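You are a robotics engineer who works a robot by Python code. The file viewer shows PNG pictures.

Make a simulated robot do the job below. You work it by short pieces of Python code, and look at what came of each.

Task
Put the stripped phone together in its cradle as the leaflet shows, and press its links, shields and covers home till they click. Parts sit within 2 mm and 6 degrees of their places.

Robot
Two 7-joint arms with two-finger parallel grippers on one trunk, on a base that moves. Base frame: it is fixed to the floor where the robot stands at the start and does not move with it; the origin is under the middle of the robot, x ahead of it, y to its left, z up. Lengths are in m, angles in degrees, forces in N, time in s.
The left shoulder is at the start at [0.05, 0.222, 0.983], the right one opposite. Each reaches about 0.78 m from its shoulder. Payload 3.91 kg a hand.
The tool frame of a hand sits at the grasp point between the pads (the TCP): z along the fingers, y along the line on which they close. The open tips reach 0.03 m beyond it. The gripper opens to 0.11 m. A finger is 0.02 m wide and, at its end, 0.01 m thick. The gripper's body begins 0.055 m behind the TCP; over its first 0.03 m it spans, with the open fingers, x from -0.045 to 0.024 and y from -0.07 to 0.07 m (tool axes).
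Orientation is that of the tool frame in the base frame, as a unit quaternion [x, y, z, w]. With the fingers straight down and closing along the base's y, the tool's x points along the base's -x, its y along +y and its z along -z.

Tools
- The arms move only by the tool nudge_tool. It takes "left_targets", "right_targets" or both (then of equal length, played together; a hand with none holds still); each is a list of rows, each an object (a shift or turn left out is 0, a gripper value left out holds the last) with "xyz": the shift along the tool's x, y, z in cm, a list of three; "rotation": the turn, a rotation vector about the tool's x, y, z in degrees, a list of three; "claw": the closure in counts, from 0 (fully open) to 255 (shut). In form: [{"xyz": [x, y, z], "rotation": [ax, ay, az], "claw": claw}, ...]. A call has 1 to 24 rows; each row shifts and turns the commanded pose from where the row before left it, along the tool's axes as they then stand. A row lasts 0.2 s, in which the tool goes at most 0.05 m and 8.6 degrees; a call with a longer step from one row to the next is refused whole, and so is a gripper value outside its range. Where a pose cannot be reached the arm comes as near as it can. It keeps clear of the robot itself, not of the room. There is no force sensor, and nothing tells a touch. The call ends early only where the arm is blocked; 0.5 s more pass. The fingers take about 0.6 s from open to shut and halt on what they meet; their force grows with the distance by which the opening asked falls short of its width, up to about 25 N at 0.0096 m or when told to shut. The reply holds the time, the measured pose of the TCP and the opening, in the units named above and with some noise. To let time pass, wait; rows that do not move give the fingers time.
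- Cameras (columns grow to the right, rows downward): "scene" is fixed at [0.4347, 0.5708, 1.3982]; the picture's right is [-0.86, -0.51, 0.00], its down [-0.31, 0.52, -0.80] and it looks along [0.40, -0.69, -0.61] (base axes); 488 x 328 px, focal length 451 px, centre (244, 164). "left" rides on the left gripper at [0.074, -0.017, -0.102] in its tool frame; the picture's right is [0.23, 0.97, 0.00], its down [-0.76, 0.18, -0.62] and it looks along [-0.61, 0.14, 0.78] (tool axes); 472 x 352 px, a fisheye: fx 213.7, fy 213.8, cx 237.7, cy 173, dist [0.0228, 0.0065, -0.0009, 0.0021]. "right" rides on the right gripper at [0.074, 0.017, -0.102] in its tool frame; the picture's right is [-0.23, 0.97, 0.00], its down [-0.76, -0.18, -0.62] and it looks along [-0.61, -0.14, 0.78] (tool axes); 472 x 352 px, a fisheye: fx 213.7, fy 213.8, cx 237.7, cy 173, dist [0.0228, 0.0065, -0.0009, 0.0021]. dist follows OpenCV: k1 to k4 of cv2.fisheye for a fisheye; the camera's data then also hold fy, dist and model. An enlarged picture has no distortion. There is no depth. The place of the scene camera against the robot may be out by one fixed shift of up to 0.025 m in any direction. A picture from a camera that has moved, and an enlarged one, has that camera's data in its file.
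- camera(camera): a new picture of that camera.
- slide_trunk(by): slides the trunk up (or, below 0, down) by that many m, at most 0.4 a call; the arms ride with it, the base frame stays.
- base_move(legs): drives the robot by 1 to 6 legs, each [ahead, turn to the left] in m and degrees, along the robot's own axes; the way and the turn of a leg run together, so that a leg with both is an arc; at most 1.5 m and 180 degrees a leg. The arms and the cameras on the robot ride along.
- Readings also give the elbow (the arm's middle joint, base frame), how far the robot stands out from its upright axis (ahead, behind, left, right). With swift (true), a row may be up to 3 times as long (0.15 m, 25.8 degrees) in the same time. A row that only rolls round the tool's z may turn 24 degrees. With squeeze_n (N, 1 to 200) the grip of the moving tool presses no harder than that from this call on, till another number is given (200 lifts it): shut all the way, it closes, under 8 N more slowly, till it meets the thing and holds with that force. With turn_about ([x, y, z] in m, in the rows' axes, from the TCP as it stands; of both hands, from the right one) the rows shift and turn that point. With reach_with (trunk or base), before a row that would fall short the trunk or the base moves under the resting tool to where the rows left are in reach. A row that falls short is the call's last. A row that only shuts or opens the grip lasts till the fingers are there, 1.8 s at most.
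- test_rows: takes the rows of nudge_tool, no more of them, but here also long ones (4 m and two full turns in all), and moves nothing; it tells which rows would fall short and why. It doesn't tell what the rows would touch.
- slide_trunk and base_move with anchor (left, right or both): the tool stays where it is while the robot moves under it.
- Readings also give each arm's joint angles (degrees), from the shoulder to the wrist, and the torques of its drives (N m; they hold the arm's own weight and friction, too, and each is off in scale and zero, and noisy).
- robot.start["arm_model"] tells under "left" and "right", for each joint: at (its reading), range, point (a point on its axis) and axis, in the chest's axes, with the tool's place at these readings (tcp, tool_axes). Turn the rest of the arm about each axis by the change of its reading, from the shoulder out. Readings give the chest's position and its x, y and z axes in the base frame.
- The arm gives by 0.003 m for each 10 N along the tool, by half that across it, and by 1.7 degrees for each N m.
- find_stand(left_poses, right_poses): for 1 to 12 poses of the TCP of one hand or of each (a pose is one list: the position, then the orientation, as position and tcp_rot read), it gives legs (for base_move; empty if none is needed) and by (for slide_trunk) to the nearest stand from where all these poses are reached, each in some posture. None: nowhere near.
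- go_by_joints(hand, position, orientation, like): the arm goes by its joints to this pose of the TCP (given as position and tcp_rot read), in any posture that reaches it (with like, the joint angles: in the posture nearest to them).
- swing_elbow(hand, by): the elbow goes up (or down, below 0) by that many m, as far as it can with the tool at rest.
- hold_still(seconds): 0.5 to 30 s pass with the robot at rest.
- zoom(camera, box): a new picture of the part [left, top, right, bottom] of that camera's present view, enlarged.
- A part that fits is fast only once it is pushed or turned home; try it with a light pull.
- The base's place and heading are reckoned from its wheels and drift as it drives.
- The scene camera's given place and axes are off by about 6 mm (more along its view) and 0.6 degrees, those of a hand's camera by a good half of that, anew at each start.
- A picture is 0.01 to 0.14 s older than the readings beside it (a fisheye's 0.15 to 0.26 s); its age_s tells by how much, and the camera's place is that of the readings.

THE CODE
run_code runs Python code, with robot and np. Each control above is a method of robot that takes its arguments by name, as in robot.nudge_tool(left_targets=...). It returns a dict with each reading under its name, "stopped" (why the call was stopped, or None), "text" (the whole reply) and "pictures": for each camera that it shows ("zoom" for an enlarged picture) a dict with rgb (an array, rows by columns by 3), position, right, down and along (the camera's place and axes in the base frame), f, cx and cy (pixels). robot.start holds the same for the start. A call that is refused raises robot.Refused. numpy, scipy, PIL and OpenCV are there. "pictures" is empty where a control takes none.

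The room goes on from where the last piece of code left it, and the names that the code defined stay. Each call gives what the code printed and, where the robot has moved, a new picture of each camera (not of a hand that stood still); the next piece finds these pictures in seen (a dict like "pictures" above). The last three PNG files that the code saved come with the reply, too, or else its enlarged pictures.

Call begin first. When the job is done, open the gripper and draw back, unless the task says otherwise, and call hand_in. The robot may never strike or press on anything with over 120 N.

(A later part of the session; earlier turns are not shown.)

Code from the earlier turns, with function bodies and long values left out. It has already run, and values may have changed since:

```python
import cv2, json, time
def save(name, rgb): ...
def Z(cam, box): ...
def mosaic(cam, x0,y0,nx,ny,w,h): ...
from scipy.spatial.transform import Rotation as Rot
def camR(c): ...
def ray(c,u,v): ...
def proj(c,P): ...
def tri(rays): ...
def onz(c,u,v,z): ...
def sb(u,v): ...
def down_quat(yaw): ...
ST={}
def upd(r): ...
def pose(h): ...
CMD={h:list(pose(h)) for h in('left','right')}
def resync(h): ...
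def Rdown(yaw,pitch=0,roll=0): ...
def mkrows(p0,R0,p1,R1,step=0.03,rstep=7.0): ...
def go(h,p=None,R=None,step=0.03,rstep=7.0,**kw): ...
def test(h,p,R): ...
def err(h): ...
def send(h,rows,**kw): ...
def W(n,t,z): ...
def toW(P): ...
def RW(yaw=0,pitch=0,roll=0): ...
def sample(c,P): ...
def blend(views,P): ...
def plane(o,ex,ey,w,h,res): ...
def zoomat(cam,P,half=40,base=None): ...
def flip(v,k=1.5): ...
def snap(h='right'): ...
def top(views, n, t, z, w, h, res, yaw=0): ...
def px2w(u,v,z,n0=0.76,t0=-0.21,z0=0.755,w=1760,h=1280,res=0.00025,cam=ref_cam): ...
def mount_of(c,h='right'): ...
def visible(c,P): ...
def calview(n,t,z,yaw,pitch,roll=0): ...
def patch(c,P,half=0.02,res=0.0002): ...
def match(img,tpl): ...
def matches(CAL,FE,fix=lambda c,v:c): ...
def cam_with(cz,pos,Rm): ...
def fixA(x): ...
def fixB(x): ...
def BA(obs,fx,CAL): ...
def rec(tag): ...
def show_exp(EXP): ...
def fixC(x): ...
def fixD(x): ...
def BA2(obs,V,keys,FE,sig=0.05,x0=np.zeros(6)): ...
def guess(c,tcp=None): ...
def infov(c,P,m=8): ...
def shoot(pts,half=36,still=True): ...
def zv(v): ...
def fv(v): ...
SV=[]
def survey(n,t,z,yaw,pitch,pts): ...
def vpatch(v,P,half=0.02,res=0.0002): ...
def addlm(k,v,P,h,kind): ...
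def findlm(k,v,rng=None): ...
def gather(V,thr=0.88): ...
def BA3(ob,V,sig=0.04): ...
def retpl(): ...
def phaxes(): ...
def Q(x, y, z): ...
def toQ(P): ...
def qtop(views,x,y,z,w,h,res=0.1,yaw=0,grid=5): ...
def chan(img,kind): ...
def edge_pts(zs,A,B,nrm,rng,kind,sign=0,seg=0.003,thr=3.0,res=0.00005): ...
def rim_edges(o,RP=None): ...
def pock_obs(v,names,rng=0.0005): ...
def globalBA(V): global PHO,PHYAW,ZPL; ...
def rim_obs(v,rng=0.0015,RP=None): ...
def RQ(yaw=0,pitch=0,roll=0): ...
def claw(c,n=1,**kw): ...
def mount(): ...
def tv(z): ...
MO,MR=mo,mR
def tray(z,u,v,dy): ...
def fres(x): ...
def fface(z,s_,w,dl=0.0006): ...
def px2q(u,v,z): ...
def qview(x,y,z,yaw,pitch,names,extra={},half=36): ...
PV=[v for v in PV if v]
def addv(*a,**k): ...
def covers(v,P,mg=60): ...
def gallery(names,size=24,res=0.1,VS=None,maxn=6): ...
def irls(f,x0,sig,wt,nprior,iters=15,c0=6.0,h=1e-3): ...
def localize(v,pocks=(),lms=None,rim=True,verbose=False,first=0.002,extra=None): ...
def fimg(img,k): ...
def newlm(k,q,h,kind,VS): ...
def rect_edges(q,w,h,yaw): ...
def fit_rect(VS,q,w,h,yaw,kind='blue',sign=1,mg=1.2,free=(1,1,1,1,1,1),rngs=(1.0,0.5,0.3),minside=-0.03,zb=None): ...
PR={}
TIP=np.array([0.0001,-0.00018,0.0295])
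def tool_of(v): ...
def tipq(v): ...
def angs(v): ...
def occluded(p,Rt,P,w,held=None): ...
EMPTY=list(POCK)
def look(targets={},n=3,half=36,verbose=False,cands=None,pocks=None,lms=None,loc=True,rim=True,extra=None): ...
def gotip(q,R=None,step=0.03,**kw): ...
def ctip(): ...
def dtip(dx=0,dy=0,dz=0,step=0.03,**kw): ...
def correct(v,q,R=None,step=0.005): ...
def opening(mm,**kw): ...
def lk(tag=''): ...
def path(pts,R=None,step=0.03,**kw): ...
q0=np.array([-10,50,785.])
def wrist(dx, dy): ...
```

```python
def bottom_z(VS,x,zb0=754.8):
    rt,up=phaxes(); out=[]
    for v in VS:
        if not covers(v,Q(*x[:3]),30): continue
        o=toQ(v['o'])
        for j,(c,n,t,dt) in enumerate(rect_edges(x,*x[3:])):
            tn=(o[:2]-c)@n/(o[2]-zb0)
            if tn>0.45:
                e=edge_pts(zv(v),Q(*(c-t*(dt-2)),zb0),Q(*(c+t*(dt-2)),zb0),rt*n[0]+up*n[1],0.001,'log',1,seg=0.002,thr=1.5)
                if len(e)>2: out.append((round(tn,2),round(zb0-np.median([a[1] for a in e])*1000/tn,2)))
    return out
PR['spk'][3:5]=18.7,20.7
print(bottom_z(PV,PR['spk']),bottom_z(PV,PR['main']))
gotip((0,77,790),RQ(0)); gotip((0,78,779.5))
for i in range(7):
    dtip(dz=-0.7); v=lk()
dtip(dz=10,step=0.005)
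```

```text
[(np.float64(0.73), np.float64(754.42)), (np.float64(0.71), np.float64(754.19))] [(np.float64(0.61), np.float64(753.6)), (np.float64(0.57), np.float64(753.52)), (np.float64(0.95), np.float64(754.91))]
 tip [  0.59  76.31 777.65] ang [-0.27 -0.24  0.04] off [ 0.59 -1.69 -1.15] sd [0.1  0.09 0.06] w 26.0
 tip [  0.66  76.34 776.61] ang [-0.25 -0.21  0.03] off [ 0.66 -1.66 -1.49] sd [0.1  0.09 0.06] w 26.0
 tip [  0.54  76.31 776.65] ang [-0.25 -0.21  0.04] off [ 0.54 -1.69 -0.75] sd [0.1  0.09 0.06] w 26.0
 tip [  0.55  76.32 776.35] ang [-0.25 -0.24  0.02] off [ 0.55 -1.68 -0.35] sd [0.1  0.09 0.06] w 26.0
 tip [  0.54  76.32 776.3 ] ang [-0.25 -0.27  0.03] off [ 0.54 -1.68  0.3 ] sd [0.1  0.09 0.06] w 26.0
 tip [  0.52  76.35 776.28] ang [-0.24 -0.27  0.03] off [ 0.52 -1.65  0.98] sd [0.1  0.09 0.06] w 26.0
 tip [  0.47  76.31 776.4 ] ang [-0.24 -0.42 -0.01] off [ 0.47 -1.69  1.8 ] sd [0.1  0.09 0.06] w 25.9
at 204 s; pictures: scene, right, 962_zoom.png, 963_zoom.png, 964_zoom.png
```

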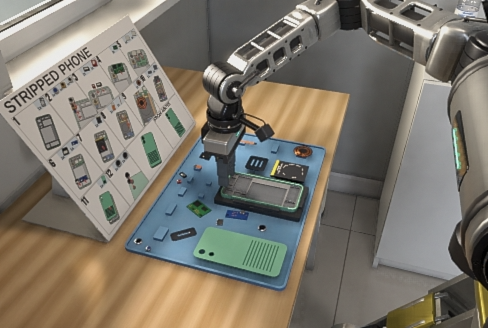

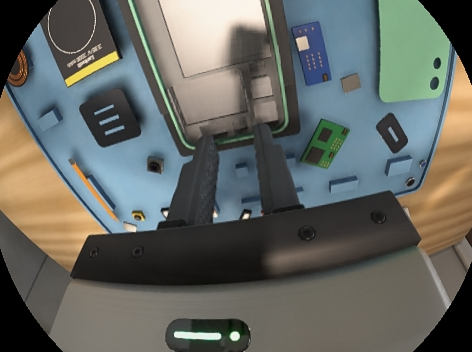

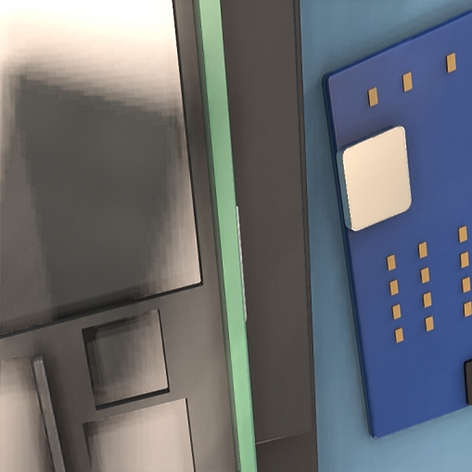

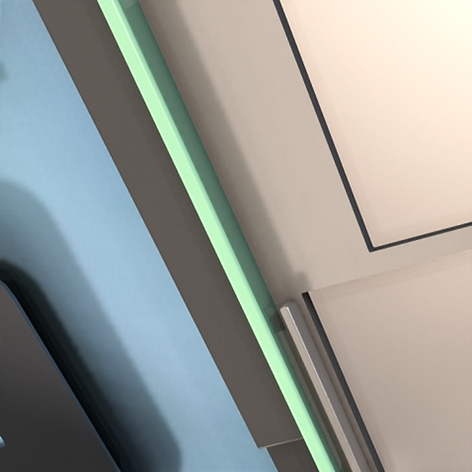

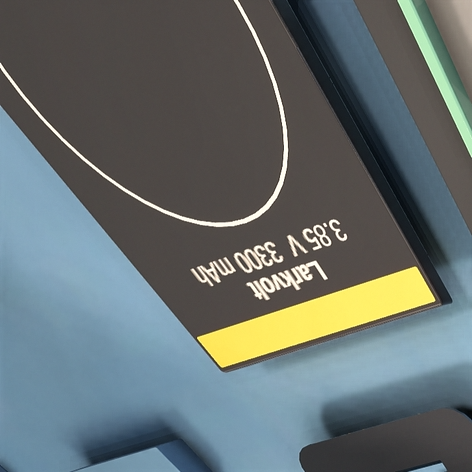

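```python
ZMAT=754.4; ZRIM=776.3
def flush(): send('right',[{'xyz':[0,0,0]}])
def servo(q,R=None,tol=(0.25,0.25,0.35),maxit=14,atol=0.35,errf=None,zlo=None,**lk):
    q=np.array(q,float); offs=[]; tol=np.array(tol)
    for it in range(maxit):
        flush(); v=look(**lk)
        e=(v['tip']-q) if errf is None else errf(v)
        ok=np.all(np.abs(e)<=tol)
        if zlo is not None: ok=np.all(np.abs(e[:2])<=tol[:2]) and -zlo<=e[2]<=tol[2]
        Rn=CMD['right'][1]
        if R is not None:
            dR=R*Rot.from_matrix(tool_of(v)[1]).inv(); a=np.degrees(dR.magnitude())
            if a>atol: ok=False; Rn=Rot.from_rotvec(dR.as_rotvec()*(0.8 if it==0 else 0.5))*Rn
        v['e']=e; v['ok']=ok
        if ok: print('  ok after',it,'e',np.round(e,2)); return v
        if it==maxit-1: break
        offs.append(v['ctip']-e); m=np.mean(offs[-6:],0)
        c=v['ctip']-e*(1.0 if it==0 else 0.75); c=np.clip(c,m-0.7,m+0.7)
        gotip(c,Rn,step=0.004)
    print('  NOT reached',np.round(e,2)); return v
def overlay(img,x,y,w,h,res,polys,col=(255,0,255),yaw=0):
    a=np.radians(yaw); Rm=np.array([[np.cos(a),np.sin(a)],[-np.sin(a),np.cos(a)]])
    for P in polys:
        d=(np.array(P)[:,:2]-[x,y])@Rm.T; uv=np.c_[(d[:,0]+w/2)/res-.5,(h/2-d[:,1])/res-.5]
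        cv2.polylines(img,[np.round(uv*16).astype(np.int32)],True,col,1,cv2.LINE_AA,4)
    return img
def rectp(x,y,w,h,yaw=0):
    a=np.radians(yaw); ex=np.array([np.cos(a),np.sin(a)]); ey=np.array([-np.sin(a),np.cos(a)])
    return np.array([[x,y]+ex*w/2*i+ey*h/2*j for i,j in((-1,-1),(1,-1),(1,1),(-1,1))])
def circp(x,y,d):
    a=np.linspace(0,2*np.pi,60,endpoint=False); return np.c_[x+d/2*np.cos(a),y+d/2*np.sin(a)]
def show(v,x,y,z,w,h,res=0.05,polys=(),yaw=0,col=(255,0,255),grid=5):
    return overlay(qtop(zv(v),x,y,z,w,h,res,yaw,grid),x,y,w,h,res,polys,col,yaw)
def goto_hover(x,y,z,yaw,zsafe=800):
    c=ctip()
    if c[2]<zsafe-1: gotip((c[0],c[1],zsafe))
    R=RQ(yaw); tx=test('right',Q(x,y,zsafe)-R.apply(TIP),R)
    if 'every row' not in tx: raise RuntimeError(tx)
    gotip((x,y,zsafe),R); gotip((x,y,z),step=0.015)
opening(21)
goto_hover(79.3,95,768,-29.2)
v=servo((79.3,95,765),RQ(-29.2),tol=(0.6,0.6,0.8),targets={'p':(79.3,95,759)})
save('a.png',show(v,79.3,95,759.1,36,36,polys=[rectp(79.3,95,14.7,14.7,-29.2)]))
```

```text
tip [ 80.23  92.55 767.48] ang [-29.27  -0.1    0.21] off [ 0.93 -2.45 -0.52] sd [0.1  0.09 0.08] w 20.7
tip [ 79.22  95.38 764.61] ang [-29.25  -0.2    0.28] off [ 0.85 -2.07 -0.91] sd [0.1  0.09 0.1 ] w 20.7
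  ok after 1 e [-0.08  0.38 -0.39]
at 210 s; pictures: scene, right, a.png
```

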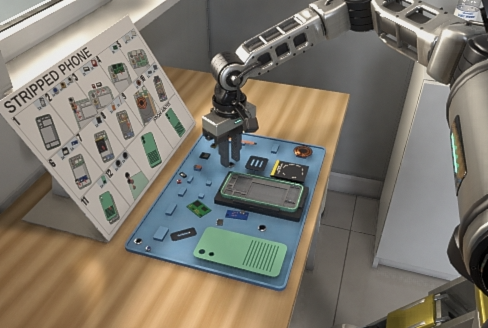

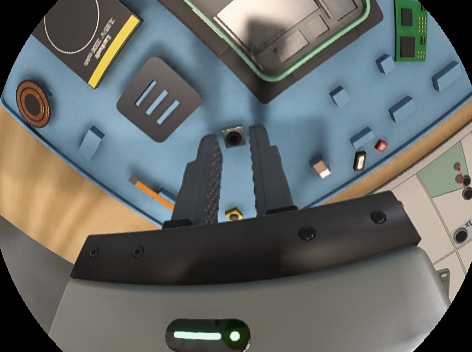

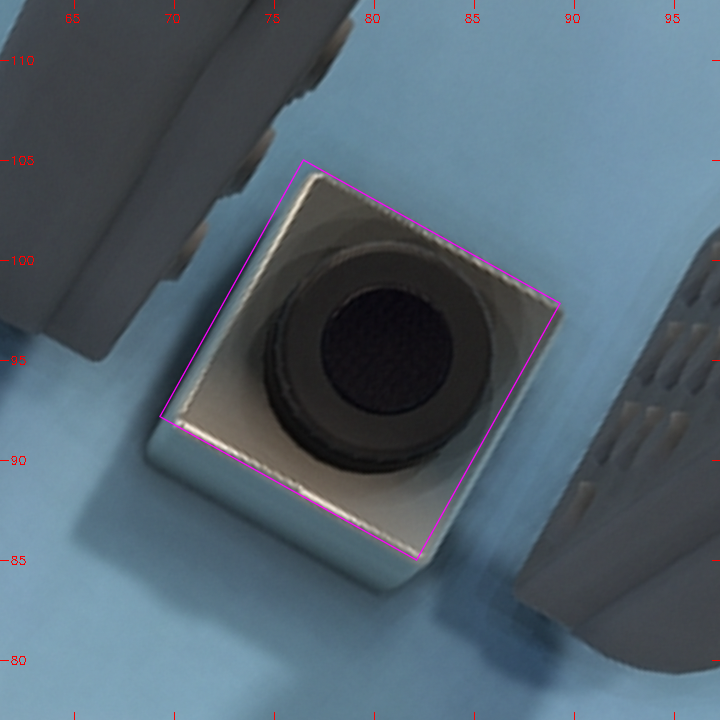

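```python
def fit_circle(VS,q,d,kind='log',sign=1,free=(1,1,1,1),rngs=(0.8,0.4,0.25),arc=None,quiet=False,thr=1.0):
    x=np.array([*q,d],float); x00=x.copy(); rt,up=phaxes()
    for rng in rngs:
        ob=[]
        for v in VS:
            if not covers(v,Q(*x[:3]),20): continue
            o=toQ(v['o']); zs=zv(v); hl=min(0.04*x[3],0.8)
            for a in (np.arange(0,360,15) if arc is None else arc):
                n=np.array([np.cos(np.radians(a)),np.sin(np.radians(a))]); t=np.array([-n[1],n[0]]); c=x[:2]+n*x[3]/2
                for Pq,s,g in edge_pts(zs,Q(*(c-t*hl),x[2]),Q(*(c+t*hl),x[2]),rt*n[0]+up*n[1],rng/1000,kind,sign,seg=1,thr=thr):
                    ob.append((o,toQ(Pq)-o))
        if len(ob)<5: print('few'); return x
        O=np.array([o[0] for o in ob]);D=np.array([o[1] for o in ob])
        def f(y):
            X=O+D*((y[2]-O[:,2])/D[:,2])[:,None]
            return np.r_[np.linalg.norm(X[:,:2]-y[:2],axis=1)-y[3]/2,(y-x00)/np.where(np.array(free)>0,[3,3,2,1],1e-3)]
        x,cov=irls(f,x,0.08,0.7,4)
    if not quiet: print('x %.2f y %.2f z %.2f d %.2f'%tuple(x),'sd',np.round(np.sqrt(np.diag(cov)),2),len(ob),'med %.3f'%np.median(np.abs(f(x)[:-4])))
    return x
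C1=fit_circle(PV+[v],(79.5,94.8,761.0),6.5)
C2=fit_circle(PV,(134.9,156.4,761.0),5.3)
CB=fit_circle(PV[1:3],(-196.7,155.8,758.5),7.0,'rb')
CR1=fit_circle(PV[3:5]+SV,(-84.7,-24.7,758),12.9)
CR2=fit_circle(PV[1:3],(-186.5,181.6,758),11)
```

```text
x 79.56 y 94.79 z 761.07 d 6.40 sd [0.02 0.02 0.02 0.02] 151 med 0.069
x 134.89 y 156.46 z 761.12 d 6.21 sd [0.05 0.05 0.08 0.06] 26 med 0.084
x -196.63 y 155.81 z 759.37 d 6.90 sd [0.04 0.06 0.3  0.04] 48 med 0.027
x -84.75 y -24.69 z 758.02 d 12.74 sd [0.02 0.02 0.04 0.03] 72 med 0.022
x -186.36 y 181.39 z 758.80 d 10.77 sd [0.03 0.1  0.31 0.04] 48 med 0.040
at 210 s; pictures: none, as the robot has not moved
```

```python
correct(v,(79.56,94.79,757.5),step=0.002)
v=servo((79.56,94.79,757.4),RQ(-29.2),tol=(0.5,0.5,0.3),targets={'p':None})
r=claw(255,squeeze_n=4); print(r['right_width'],r['time_s'])
v1=look({'p':None})
c1=fit_circle([v1],C1[:3],6.4,free=(1,1,0,0))
save('a.png',np.hstack([show(vv,79.56,94.79,759.2,30,30,polys=[rectp(79.56,94.79,14.7,14.7,-29.2)],yaw=-29.2) for vv in (v,v1)]))
```

```text
tip [ 78.49  94.64 757.44] ang [-29.28  -0.19   0.19] off [-0.22 -2.22 -0.96] sd [0.09 0.09 0.09] w 20.7
tip [ 79.93  95.18 757.42] ang [-29.22  -0.13   0.29] off [ 0.15 -1.83 -0.94] sd [0.09 0.09 0.1 ] w 20.7
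  ok after 1 e [0.37 0.39 0.02]
0.0146 214.3
tip [ 79.95  95.17 757.38] ang [-29.22  -0.12   0.28] off [ 0.17 -1.84 -0.98] sd [0.09 0.09 0.1 ] w 14.7
x 79.82 y 94.82 z 761.07 d 6.40 sd [0.04 0.04 0.   0.  ] 24 med 0.065
at 215 s; pictures: scene, right, a.png
```

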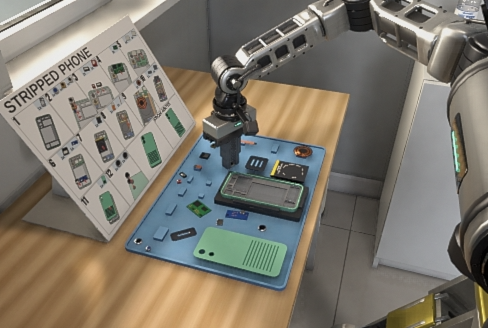

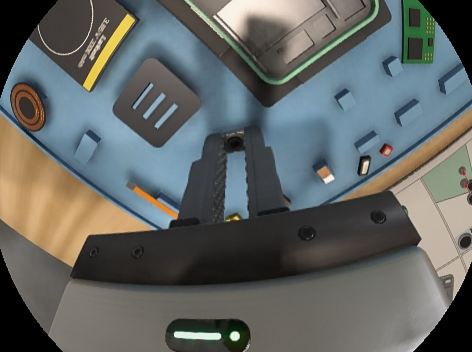

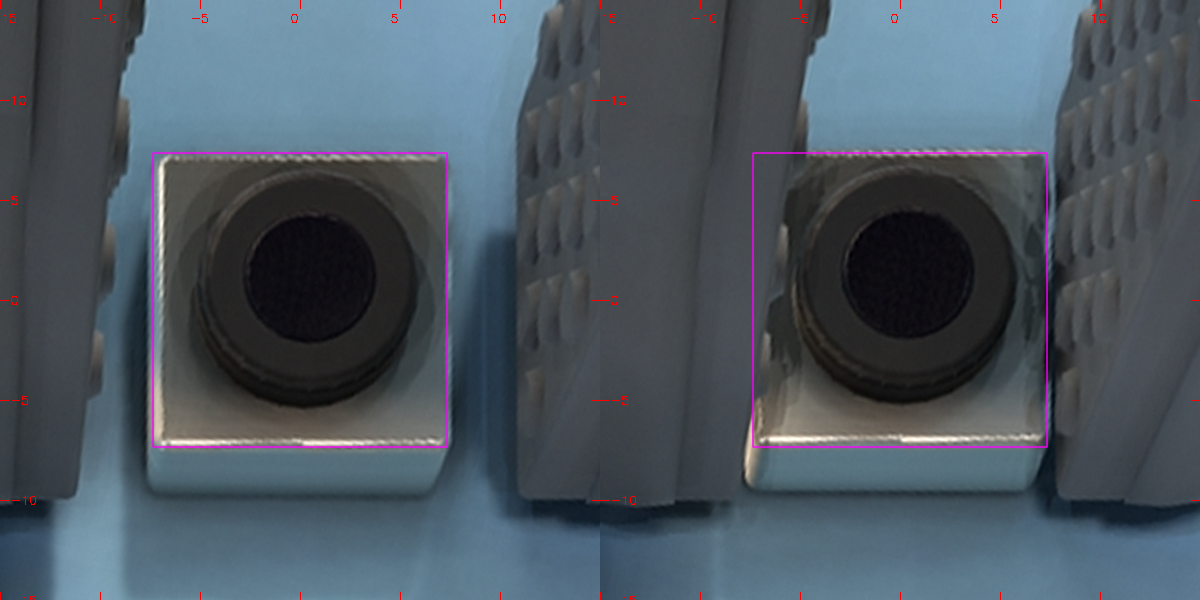

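```python
def inhand(v,q):   # phone-frame point -> tool frame (m)
    p,Rt=tool_of(v); return Rt.T@(Q(*q)-p)
def held(v,h):
    p,Rt=tool_of(v); return toQ(p+Rt@h)
H=inhand(v1,c1[:3]); print((H-TIP)*1000)
dtip(dz=2.7,step=0.002); flush()
v2=look({'p':None}); pr=held(v2,H); print('pred',pr); c2=fit_circle([v2],pr,6.4,free=(1,1,0,0))
opening(19); 
v3=look({'p':None}); c3=fit_circle([v3],(c2[0],c2[1],761.07),6.4,free=(1,1,0,0),rngs=(1.2,0.5,0.25))
save('a.png',np.hstack([show(v2,c2[0],c2[1],c2[2]-1.87,30,30,polys=[rectp(c2[0],c2[1],14.7,14.7,-29.2)],yaw=-29.2),show(v3,c2[0],c2[1],759.2,30,30,polys=[rectp(c2[0],c2[1],14.7,14.7,-29.2)],yaw=-29.2)]))
```

```text
[ 0.3587 -0.0486 -3.6917]
tip [ 80.03  95.05 760.78] ang [-29.24  -0.11   0.22] off [ 0.26 -1.96 -0.29] sd [0.09 0.09 0.09] w 14.7
pred [ 79.9085  94.6996 764.4696]
x 79.92 y 94.71 z 764.47 d 6.40 sd [0.04 0.04 0.   0.  ] 24 med 0.064
tip [ 80.02  95.06 760.79] ang [-29.24  -0.11   0.22] off [ 0.24 -1.95 -0.28] sd [0.09 0.09 0.09] w 18.5
x 79.77 y 94.52 z 761.07 d 6.40 sd [0.04 0.04 0.   0.  ] 24 med 0.072
at 217 s; pictures: scene, right, a.png
```

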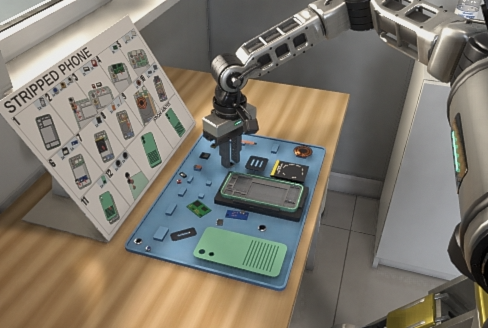

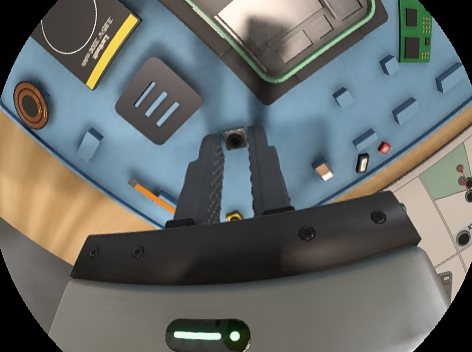

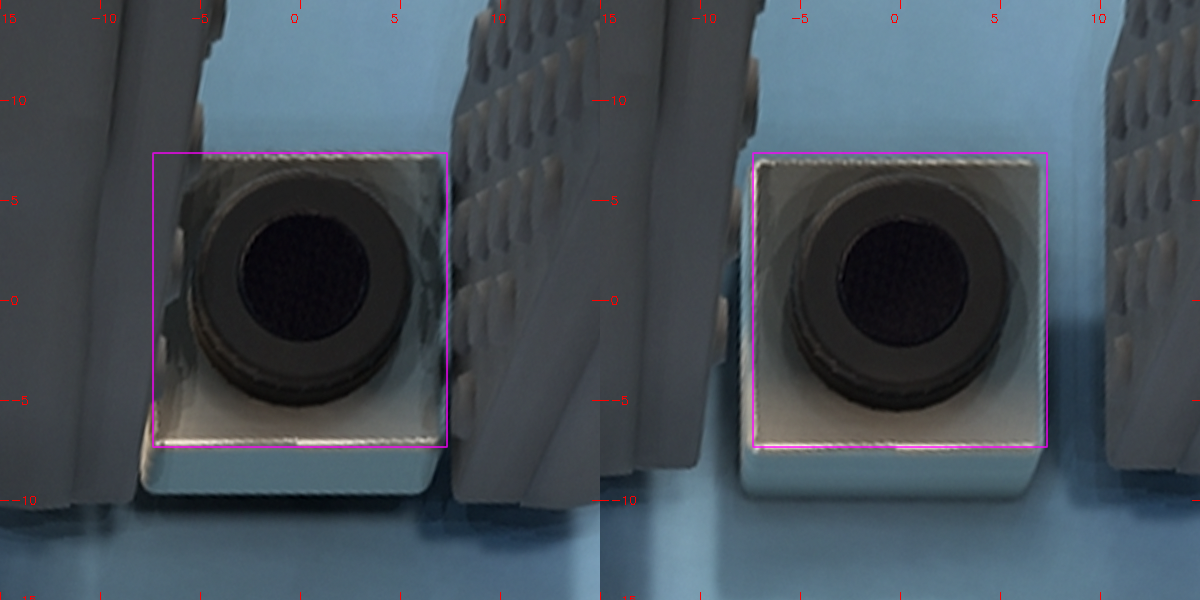

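```python
def solve_hand(vpre,qpre,vpost,qpost):
    hx=inhand(vpre,qpre)[0]; a=inhand(vpost,qpost); d=a-MO
    return MO+d*(hx-MO[0])/d[0]
correct(v3,(c3[0],c3[1],757.5),step=0.002)
v=servo((c3[0],c3[1],757.4),RQ(-29.2),tol=(0.6,0.6,0.3),targets={'p':None})
c0=fit_circle([v],c3[:3],6.4,free=(1,1,0,0))
r=claw(255,squeeze_n=4); print(r['right_width'])
v1=look({'p':None}); c1=fit_circle([v1],c0[:3],6.4,free=(1,1,0,0))
H=solve_hand(v,c0[:3],v1,c1[:3]); print((H-TIP)*1000,(inhand(v1,c1[:3])-TIP)*1000)
dtip(dz=6,step=0.003); gotip((*ctip()[:2],795),step=0.01); gotip((-24,66,795),RQ(0),step=0.015,rstep=4); gotip((-24,66,783),step=0.006)
v2=look({'p':None},verbose=True); pr=held(v2,H); print('pred',pr); c2=fit_circle([v2],pr,6.4,free=(1,1,0,0))
save('a.png',show(v2,-24,64,771.2,40,40,polys=[rectp(-24,64,15.5,15.5)]))
```

```text
tip [ 80.39  93.68 757.63] ang [-29.26  -0.17   0.2 ] off [ 0.87 -2.79 -0.15] sd [0.09 0.09 0.1 ] w 18.5
tip [ 80.07  94.56 757.65] ang [-29.27  -0.19   0.24] off [ 1.17 -2.75  0.1 ] sd [0.09 0.09 0.09] w 18.5
  ok after 1 e [0.3  0.04 0.25]
x 79.86 y 94.53 z 761.07 d 6.40 sd [0.04 0.04 0.   0.  ] 24 med 0.066
0.0147
tip [ 79.92  95.23 757.75] ang [-29.28  -0.22   0.24] off [ 1.02 -2.08  0.2 ] sd [0.09 0.09 0.09] w 14.6
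x 79.63 y 94.68 z 761.07 d 6.40 sd [0.04 0.04 0.   0.  ] 24 med 0.089
[ 0.1162 -0.122  -2.4656] [ 0.6132  0.0031 -3.3276]
shift [-0.59 -0.59 -0.25] sd [0.1  0.1  0.07] edges bat1:24/0.04 bat2:7/0.01 bat3:11/0.02 blue0:2/-0.04 blue2:2/-0.00 blue3:2/0.07 cam10:1/-0.05 cam11:1/0.23 cam12:4/0.30 cam20:3/-0.05 cam22:3/-0.06 cam23:3/-0.01 l:16/0.00 main1:3/0.03 main2:6/-0.06 main3:2/-0.03 r:36/-0.04 sub1:1/0.09 sub3:1/0.09 t:4/-0.01 lm {}
tip [-23.96  63.33 781.88] ang [-0.44 -0.29 -0.  ] off [ 0.04 -2.67 -1.12] sd [0.1  0.1  0.07] w 14.6
pred [-23.839   63.2019 784.3489]
x -23.97 y 63.21 z 784.35 d 6.40 sd [0.04 0.04 0.   0.  ] 22 med 0.063
at 227 s; pictures: scene, right, a.png
```

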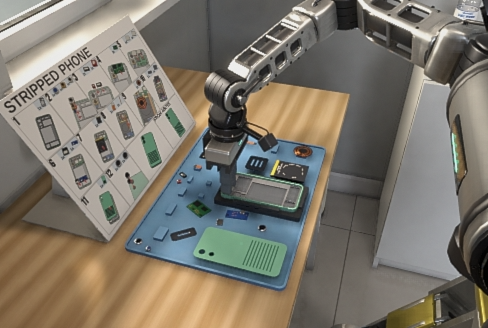

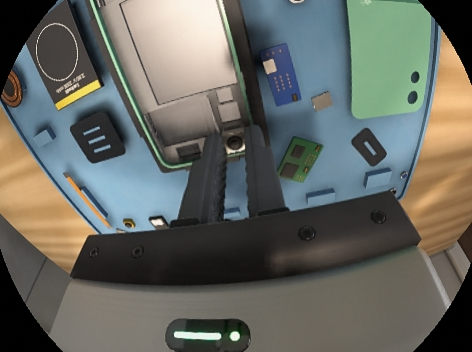

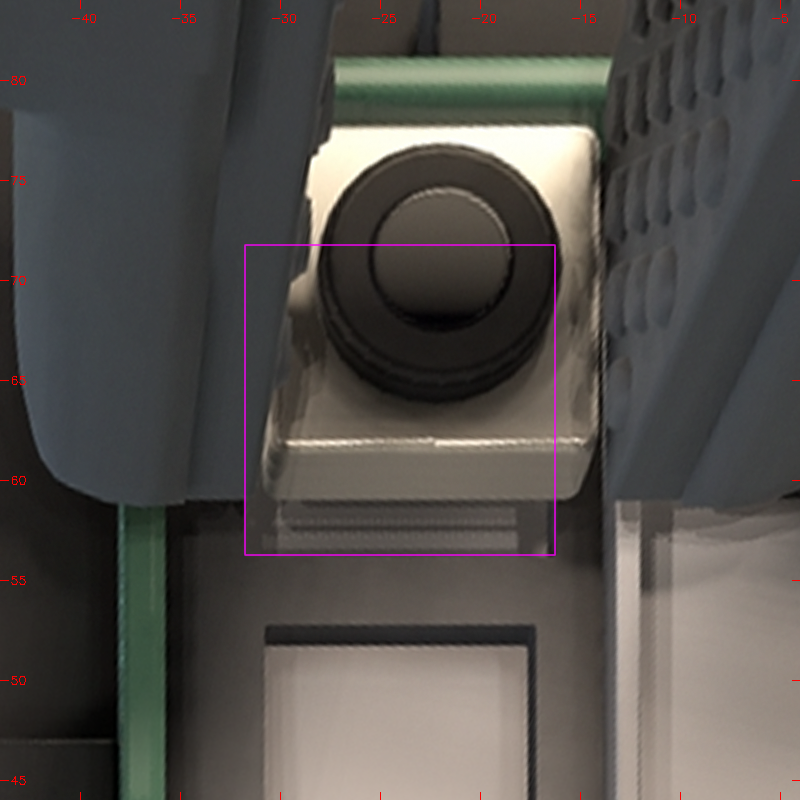

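```python
def solve_hand(qpre,vpost,qpost):
    hx=inhand(vpost,qpre)[0]; a=inhand(vpost,qpost); d=a-MO
    return MO+d*(hx-MO[0])/d[0]
H=solve_hand(c0[:3],v1,c1[:3]); print((H-TIP)*1000)
def flush(n=4): send('right',[{'xyz':[0,0,0]}]*n)
def place_err(H,tgt,ztip):
    return lambda v: np.r_[held(v,H)[:2]-np.array(tgt[:2]),v['tip'][2]-ztip]
EMP=lambda *ex:[k for k in EMPTY if k not in ex]
ef=place_err(H,(-24,64),777.0)
gotip(v2['ctip']-ef(v2),step=0.002)
v=servo((0,0,0),RQ(0),tol=(0.2,0.2,0.6),errf=ef,maxit=20,targets={'p':None},n=2,pocks=EMP('cam1'))
pr=held(v,H); c2=fit_circle([v],pr,6.4,free=(1,1,0,0))
save('a.png',np.hstack([show(v,-24,64,771.2,30,30,polys=[rectp(-24,64,15.5,15.5)]),show(v,-24,64,pr[2]-1.87,30,30,polys=[rectp(-24,64,15.5,15.5)]),show(v,-24,64,pr[2]-6.67,30,30,polys=[rectp(-24,64,15.5,15.5)])]))
```

```text
[ 0.6235  0.0057 -3.3456]
tip [-23.43  64.9  777.31] ang [-0.47 -0.42 -0.02] off [ 0.6  -2.41 -0.81] sd [0.1  0.1  0.06] w 14.6
tip [-23.49  64.92 777.26] ang [ 0.04  0.16 -0.17] off [ 1.1  -2.14 -0.55] sd [0.1  0.1  0.07] w 14.6
tip [-24.37  64.57 776.4 ] ang [ 0.04  0.06 -0.17] off [ 0.59 -2.26 -1.21] sd [0.1  0.1  0.06] w 14.6
tip [-24.38  64.56 776.43] ang [ 0.06  0.06 -0.17] off [ 0.3  -2.3  -1.64] sd [0.1  0.1  0.07] w 14.6
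tip [-23.37  64.96 777.26] ang [-0.02  0.18 -0.19] off [ 1.01 -1.95 -1.23] sd [0.1  0.1  0.06] w 14.6
tip [-24.35  64.54 777.36] ang [ 0.05  0.09 -0.21] off [ 0.48 -2.11 -0.94] sd [0.1  0.1  0.07] w 14.6
tip [-23.37  64.88 777.27] ang [ 0.01  0.13 -0.18] off [ 1.19 -1.83 -0.76] sd [0.1  0.1  0.06] w 14.6
tip [-24.29  64.56 776.42] ang [ 0.01  0.08 -0.18] off [ 0.73 -1.95 -1.4 ] sd [0.1  0.1  0.06] w 14.6
tip [-24.31  64.56 776.44] ang [ 0.04  0.09 -0.19] off [ 0.47 -2.   -1.82] sd [0.1  0.1  0.07] w 14.6
tip [-24.24  64.58 777.28] ang [-0.02  0.14 -0.25] off [ 0.3  -2.02 -1.4 ] sd [0.1  0.1  0.06] w 14.6
tip [-24.27  64.57 777.27] ang [-0.02  0.14 -0.25] off [ 0.08 -2.05 -1.2 ] sd [0.1  0.1  0.06] w 14.6
tip [-24.26  64.58 777.28] ang [-0.02  0.14 -0.25] off [-0.13 -2.08 -0.99] sd [0.1  0.1  0.06] w 14.6
tip [-23.33  64.88 776.38] ang [ 0.01  0.15 -0.13] off [ 0.59 -1.8  -1.68] sd [0.1  0.1  0.07] w 14.6
tip [-24.26  64.56 777.32] ang [-0.    0.13 -0.22] off [ 0.15 -1.92 -1.2 ] sd [0.1  0.1  0.06] w 14.6
tip [-23.94  63.56 777.36] ang [ 0.02  0.11 -0.11] off [ 0.26 -2.97 -0.92] sd [0.1  0.1  0.07] w 14.6
tip [-24.11  64.68 776.43] ang [ 0.02  0.08 -0.2 ] off [ 0.13 -2.64 -1.58] sd [0.1  0.1  0.07] w 14.6
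  ok after 15 e [-0.13  0.07 -0.57]
x -24.27 y 64.08 z 779.77 d 6.40 sd [0.04 0.04 0.   0.  ] 23 med 0.088
at 257 s; pictures: scene, right, a.png
```

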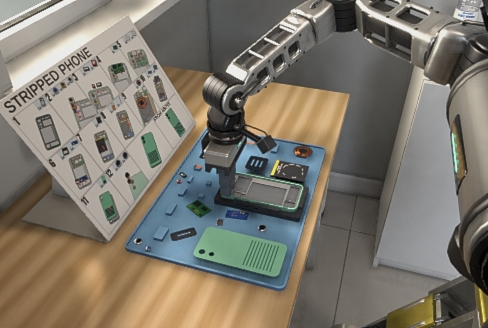

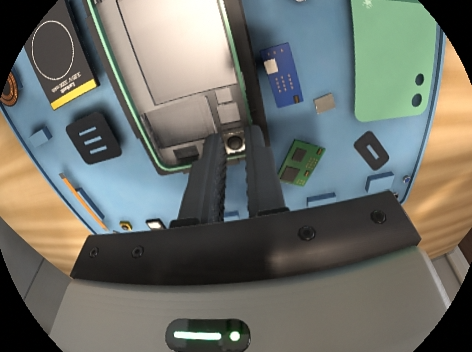

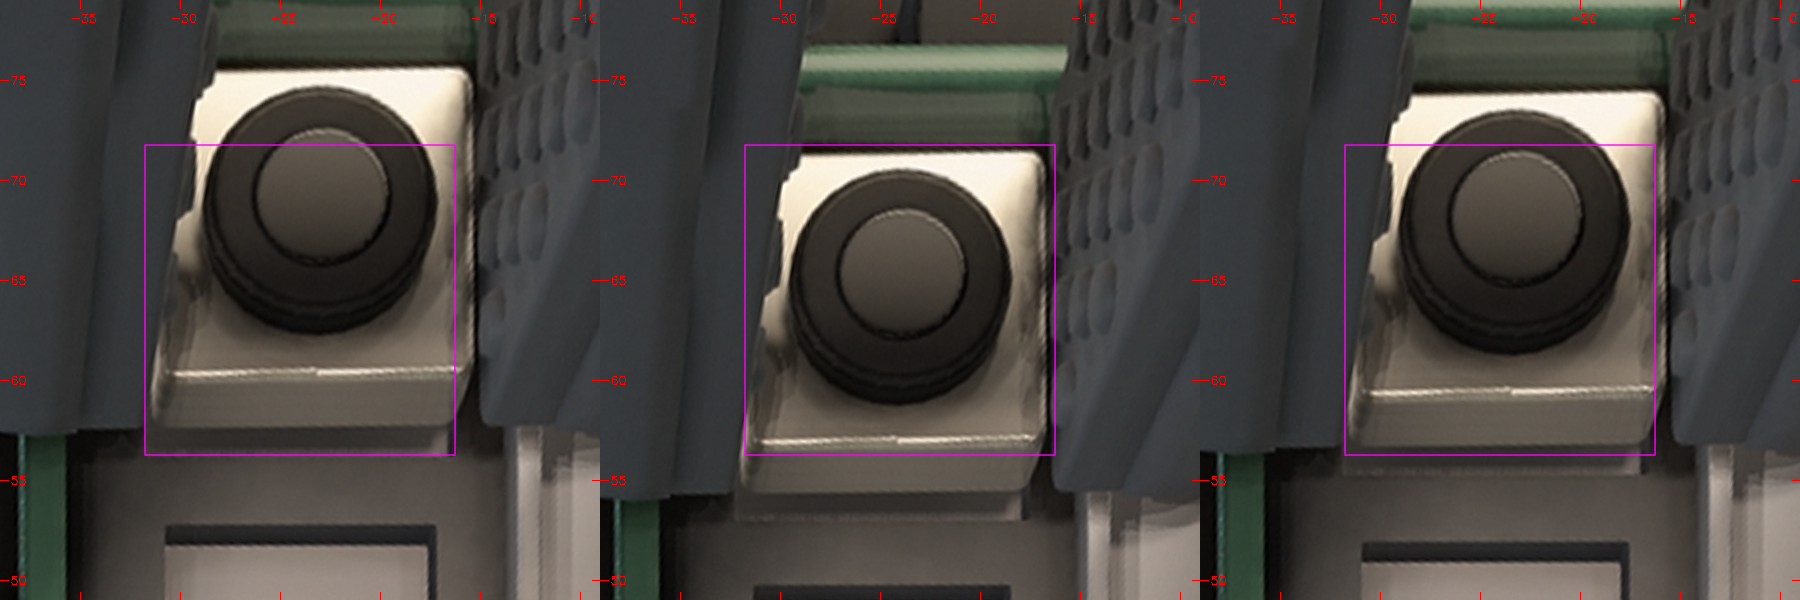

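```python
opening(18.5)
v=look({'p':None},n=2,pocks=EMP('cam1'))
c3=fit_circle([v],(-24,64,775.9),6.4,free=(1,1,0,0))
save('a.png',np.hstack([show(v,-24,64,771.2,30,30,polys=[rectp(-24,64,15.5,15.5)]),show(v,-24,64,774.0,30,30,polys=[rectp(-24,64,15.5,15.5)])]))
```

```text
tip [-24.09  64.59 776.47] ang [-0.12  0.08 -0.2 ] off [ 0.15 -2.73 -1.54] sd [0.1  0.1  0.07] w 18.7
x -24.27 y 64.02 z 775.90 d 6.40 sd [0.05 0.04 0.   0.  ] 20 med 0.090
at 258 s; pictures: scene, right, a.png
```

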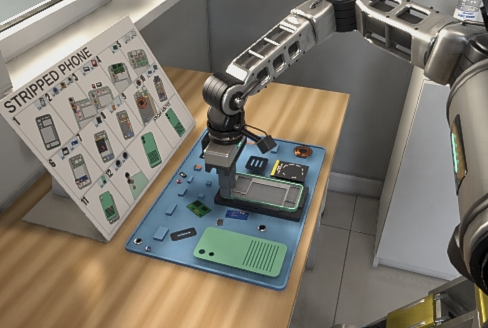

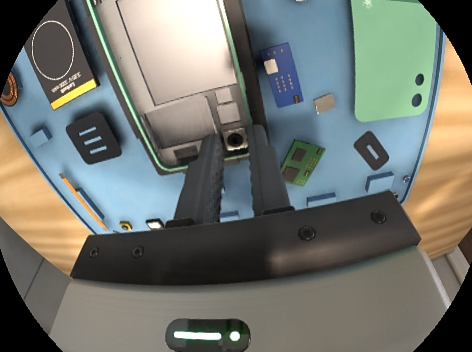

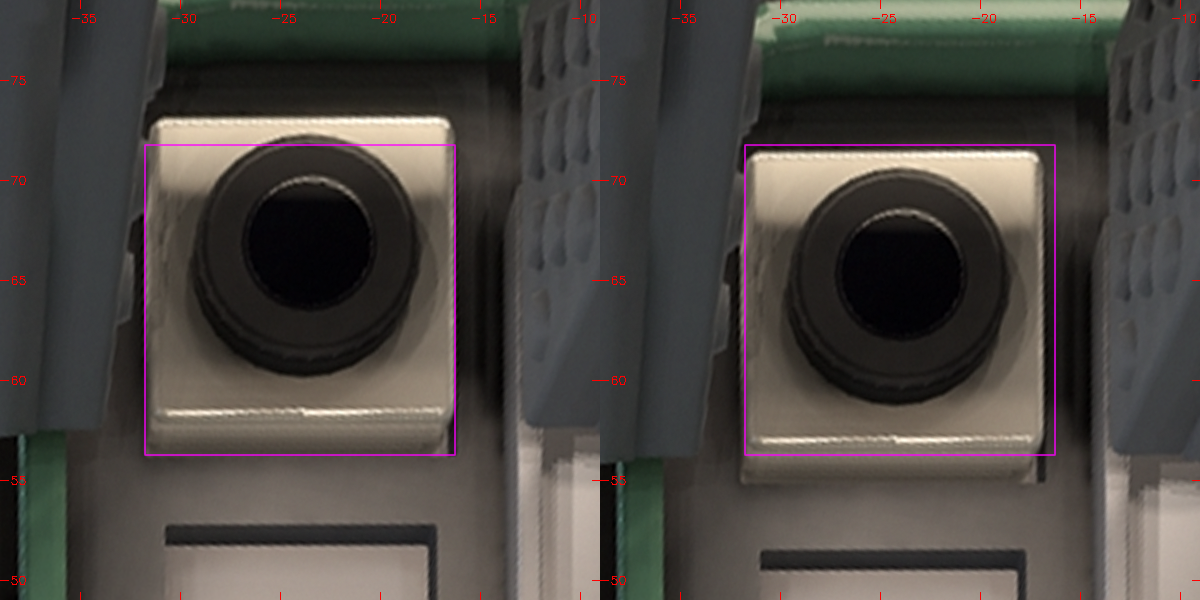

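```python
EMPTY.remove('cam1')
rng_=np.random.default_rng(1)
def servo(q,R,tol=(0.25,0.25,0.35),maxit=16,atol=0.45,errf=None,zlo=None,accept=None,jit=0.12,**lk):
    q=np.array(q,float); offs=[]; roffs=[]; tol=np.array(tol); stuck=0; last=None
    for it in range(maxit):
        flush(); v=look(**lk)
        e=(v['tip']-q) if errf is None else errf(v)
        ok=np.all(np.abs(e[:2])<=tol[:2]) and -(tol[2] if zlo is None else zlo)<=e[2]<=tol[2]
        Rm=Rot.from_matrix(tool_of(v)[1]); a=np.degrees((R*Rm.inv()).as_rotvec())
        if np.linalg.norm(a)>atol: ok=False
        if accept and not accept(v,e,a): ok=False
        v['e']=e; v['ok']=ok
        if ok: print('  ok after',it,'e',np.round(e,2),'a',np.round(a,2)); return v
        if it==maxit-1: break
        offs.append(v['ctip']-e); m=np.mean(offs[-8:],0)
        roffs.append((CMD['right'][1]*Rm.inv()).as_rotvec()); Rn=Rot.from_rotvec(np.mean(roffs[-8:],0))*R
        if it>0:
            Rn=Rot.from_rotvec(np.radians(rng_.uniform(-1,1,3)*[jit,jit,jit*0.7]))*Rn
            m=m-np.clip(0.3*e,-0.25,0.25)
        gotip(m,Rn,step=0.004)
    print('  NOT reached',np.round(e,2)); return v
def retreat(z=795):
    dtip(dz=6,step=0.003); gotip((*ctip()[:2],z),step=0.012)
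retreat()
opening(19)
goto_hover(134.9,158.5,769,-9.5)
v=servo((134.9,156.46,765),RQ(-9.5),tol=(0.7,0.7,1.0),targets={'p':(134.9,156.4,759)})
c0=fit_circle([v],(134.9,156.46,761.1),5.4,free=(1,1,0,1),rngs=(0.5,0.3))
save('a.png',np.hstack([show(v,134.9,156.46,759.2,30,30,polys=[rectp(134.9,156.46,12.7,12.7,-9.5)],yaw=-9.5),show(v,134.9,156.46,761.1,30,30,polys=[circp(*c0[[0,1,3]])],yaw=-9.5)]))
```

```text
tip [135.85 155.33 769.47] ang [-9.73 -0.39  0.06] off [ 0.95 -3.17  0.47] sd [0.25 0.31 0.49] w 18.7
tip [134.38 156.79 765.64] ang [-9.74  0.09 -0.23] off [ 0.43 -2.84  1.11] sd [0.24 0.3  0.49] w 18.7
  ok after 1 e [-0.52  0.33  0.64] a [ 0.24 -0.07  0.24]
few
at 267 s; pictures: scene, right, a.png
```

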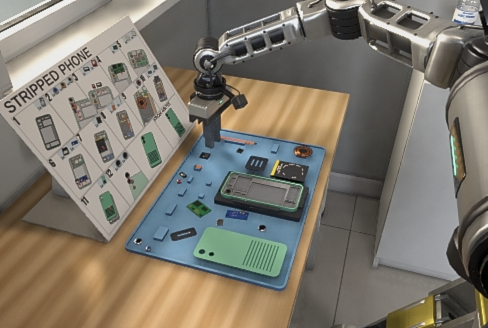

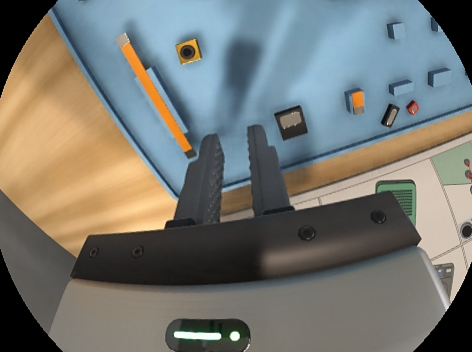

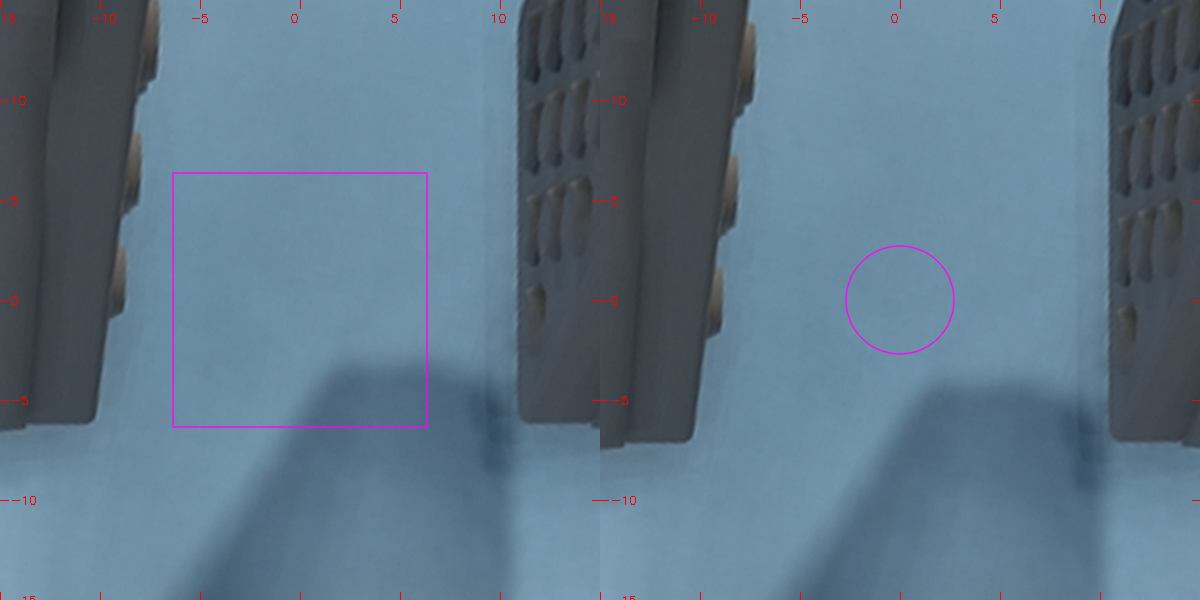

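```python
print({k:ST[k] for k in ST if k.startswith('right') or k in('time_s','chest position','robot x, y, heading')})
print(v['info'], toQ(onz(fv(v),188,51,0.76)))
m=mosaic('scene',175,110,2,2,488/6,328/6); save('a.png',m)
vv=look({'a':(150,100,759),'b':(165,177,757),'c':(168,130,762),'d':(168,75,762),'e':(94,162,759)},n=0,loc=False)
save('b.png',qtop(zv(vv),135,125,757,130,150,0.15,grid=10))
```

```text
{'time_s': 267.2, 'right_position': [0.9223, -0.1418, 0.7951], 'right_tcp_rot': [-0.028, 1.0, -0.003, 0.0], 'right_width': 0.0187, 'right_joint angles': [92.8, 44.8, -115.0, 65.8, -78.4, 70.0, -151.1], 'right_joint torques': [12.42, 0.04, 5.85, -0.25, -0.15, -0.06, 0.05], 'right_elbow': [0.6824, -0.2679, 1.0795], 'robot x, y, heading': [0.3166, 0.0742, 13.6], 'chest position': [0.318, 0.0755, 1.0764], "right joints allow a turn about the tool's z of": [330.0, -20.0], 'right hand out of reach, approached as far as the arm can': 'row 5 (row 5: joint 3, 6 at its end (1 is at the shoulder); short by 0.01 m and 1.0 degrees)'}
shift [0.35 0.63 0.51] sd [0.24 0.3  0.49] edges  lm {'link': 0.01} [136.558  90.526 760.   ]
tip [134.98 156.27 765.13] ang [-9.74  0.09 -0.24] off [ 1.03 -3.36  0.6 ] sd 0 w 18.7
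at 268 s; pictures: scene, a.png, b.png
```

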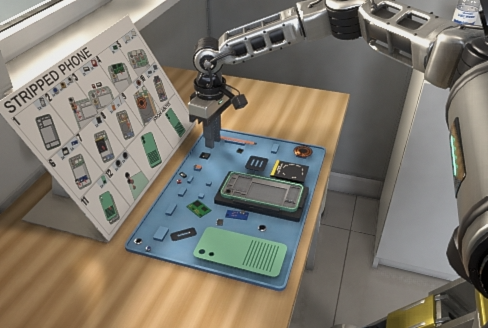

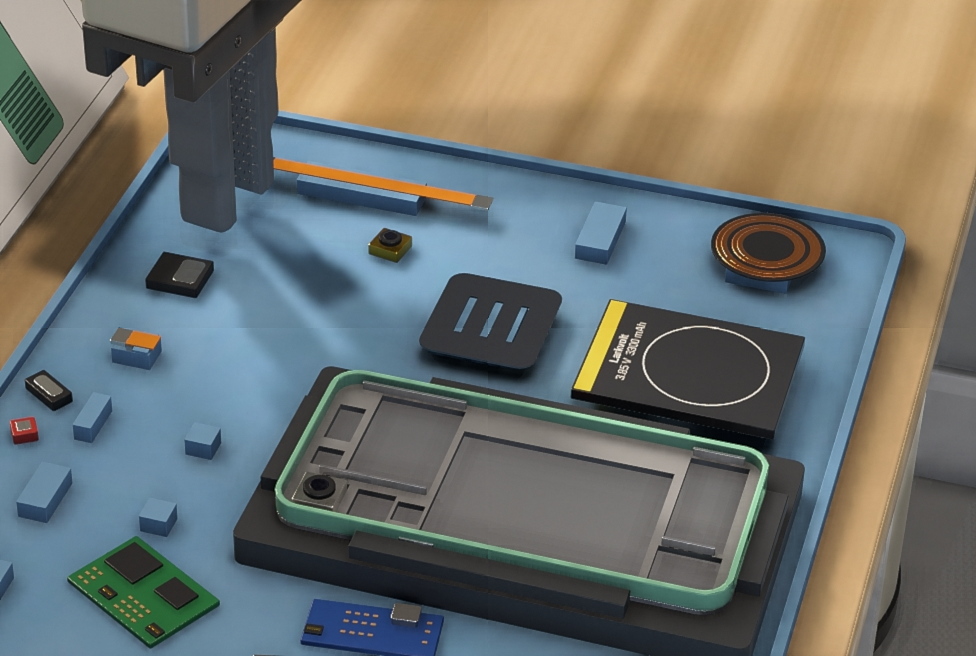

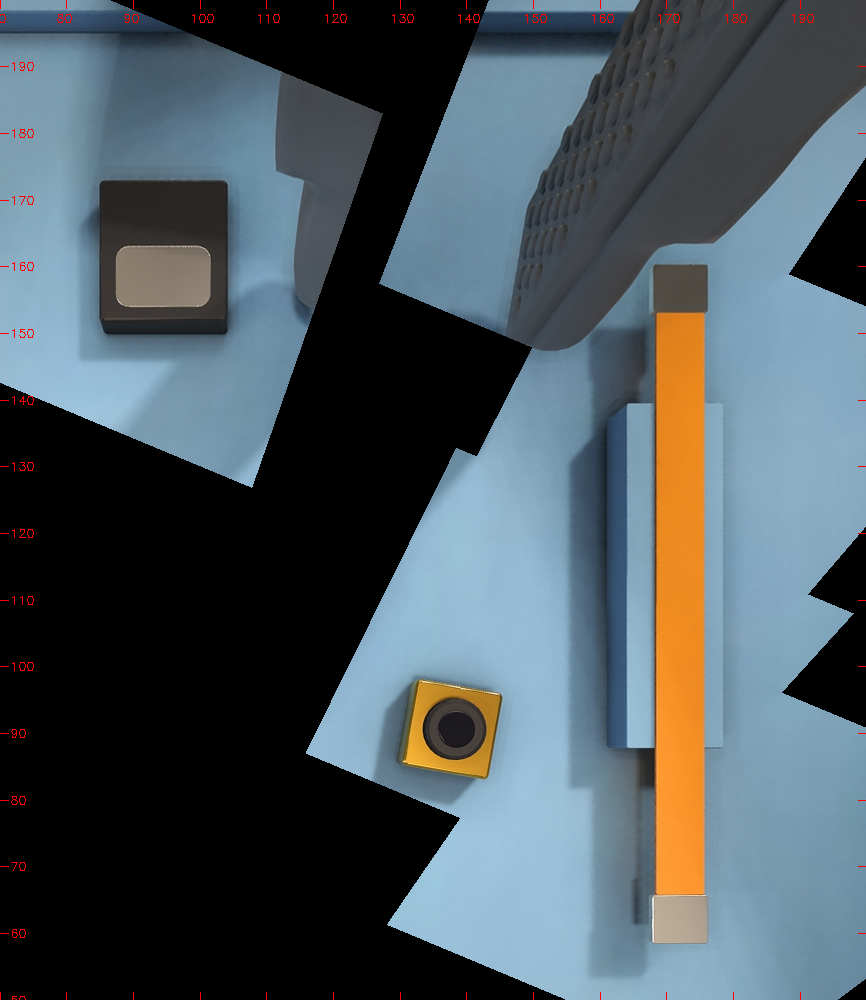

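```python
ST.pop('right hand out of reach, approached as far as the arm can',None)
retreat(785)
goto_hover(136.6,93,772,-9.5,zsafe=785)
v=servo((136.6,90.5,767),RQ(-9.5),tol=(0.7,0.7,1.0),targets={'p':(136.6,90.5,759)},verbose=True)
c0=fit_circle([v],(136.6,90.5,761.1),5.4,free=(1,1,0,1),rngs=(0.8,0.5,0.3))
save('a.png',np.hstack([show(v,*c0[:2],759.2,30,30,polys=[rectp(*c0[:2],12.7,12.7,-9.5)],yaw=-9.5),show(v,*c0[:2],761.1,30,30,polys=[circp(*c0[[0,1,3]])],yaw=-9.5)]))
```

```text
shift [-0.17  0.52 -0.85] sd [0.13 0.1  0.11] edges ear0:2/-0.05 ear1:2/-0.08 ear2:5/0.01 ear3:5/-0.00 main1:7/0.15 main3:12/0.04 r:10/-0.01 red1:2/0.01 red2:2/-0.06 red3:2/-0.08 t:11/0.06 lm {'cov1': 0.2}
tip [137.05  90.77 771.31] ang [-9.75 -0.44  0.1 ] off [ 0.45 -2.23 -0.69] sd [0.13 0.1  0.11] w 18.7
shift [0.62 0.57 0.14] sd [0.13 0.09 0.11] edges ear0:2/-0.03 ear1:2/-0.08 ear2:5/0.01 ear3:5/-0.00 main1:7/0.10 main3:12/0.04 r:10/-0.03 red1:2/0.04 red2:2/-0.05 red3:2/-0.07 t:11/0.04 lm {'cov1': 0.3}
tip [136.2   90.34 767.79] ang [-9.8   0.05 -0.19] off [ 0.05 -2.39  0.1 ] sd [0.13 0.09 0.11] w 18.7
  ok after 1 e [-0.4  -0.16  0.79] a [ 0.19 -0.03  0.3 ]
x 136.24 y 91.12 z 761.10 d 5.09 sd [0.04 0.03 0.   0.05] 24 med 0.047
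at 274 s; pictures: scene, right, a.png
```

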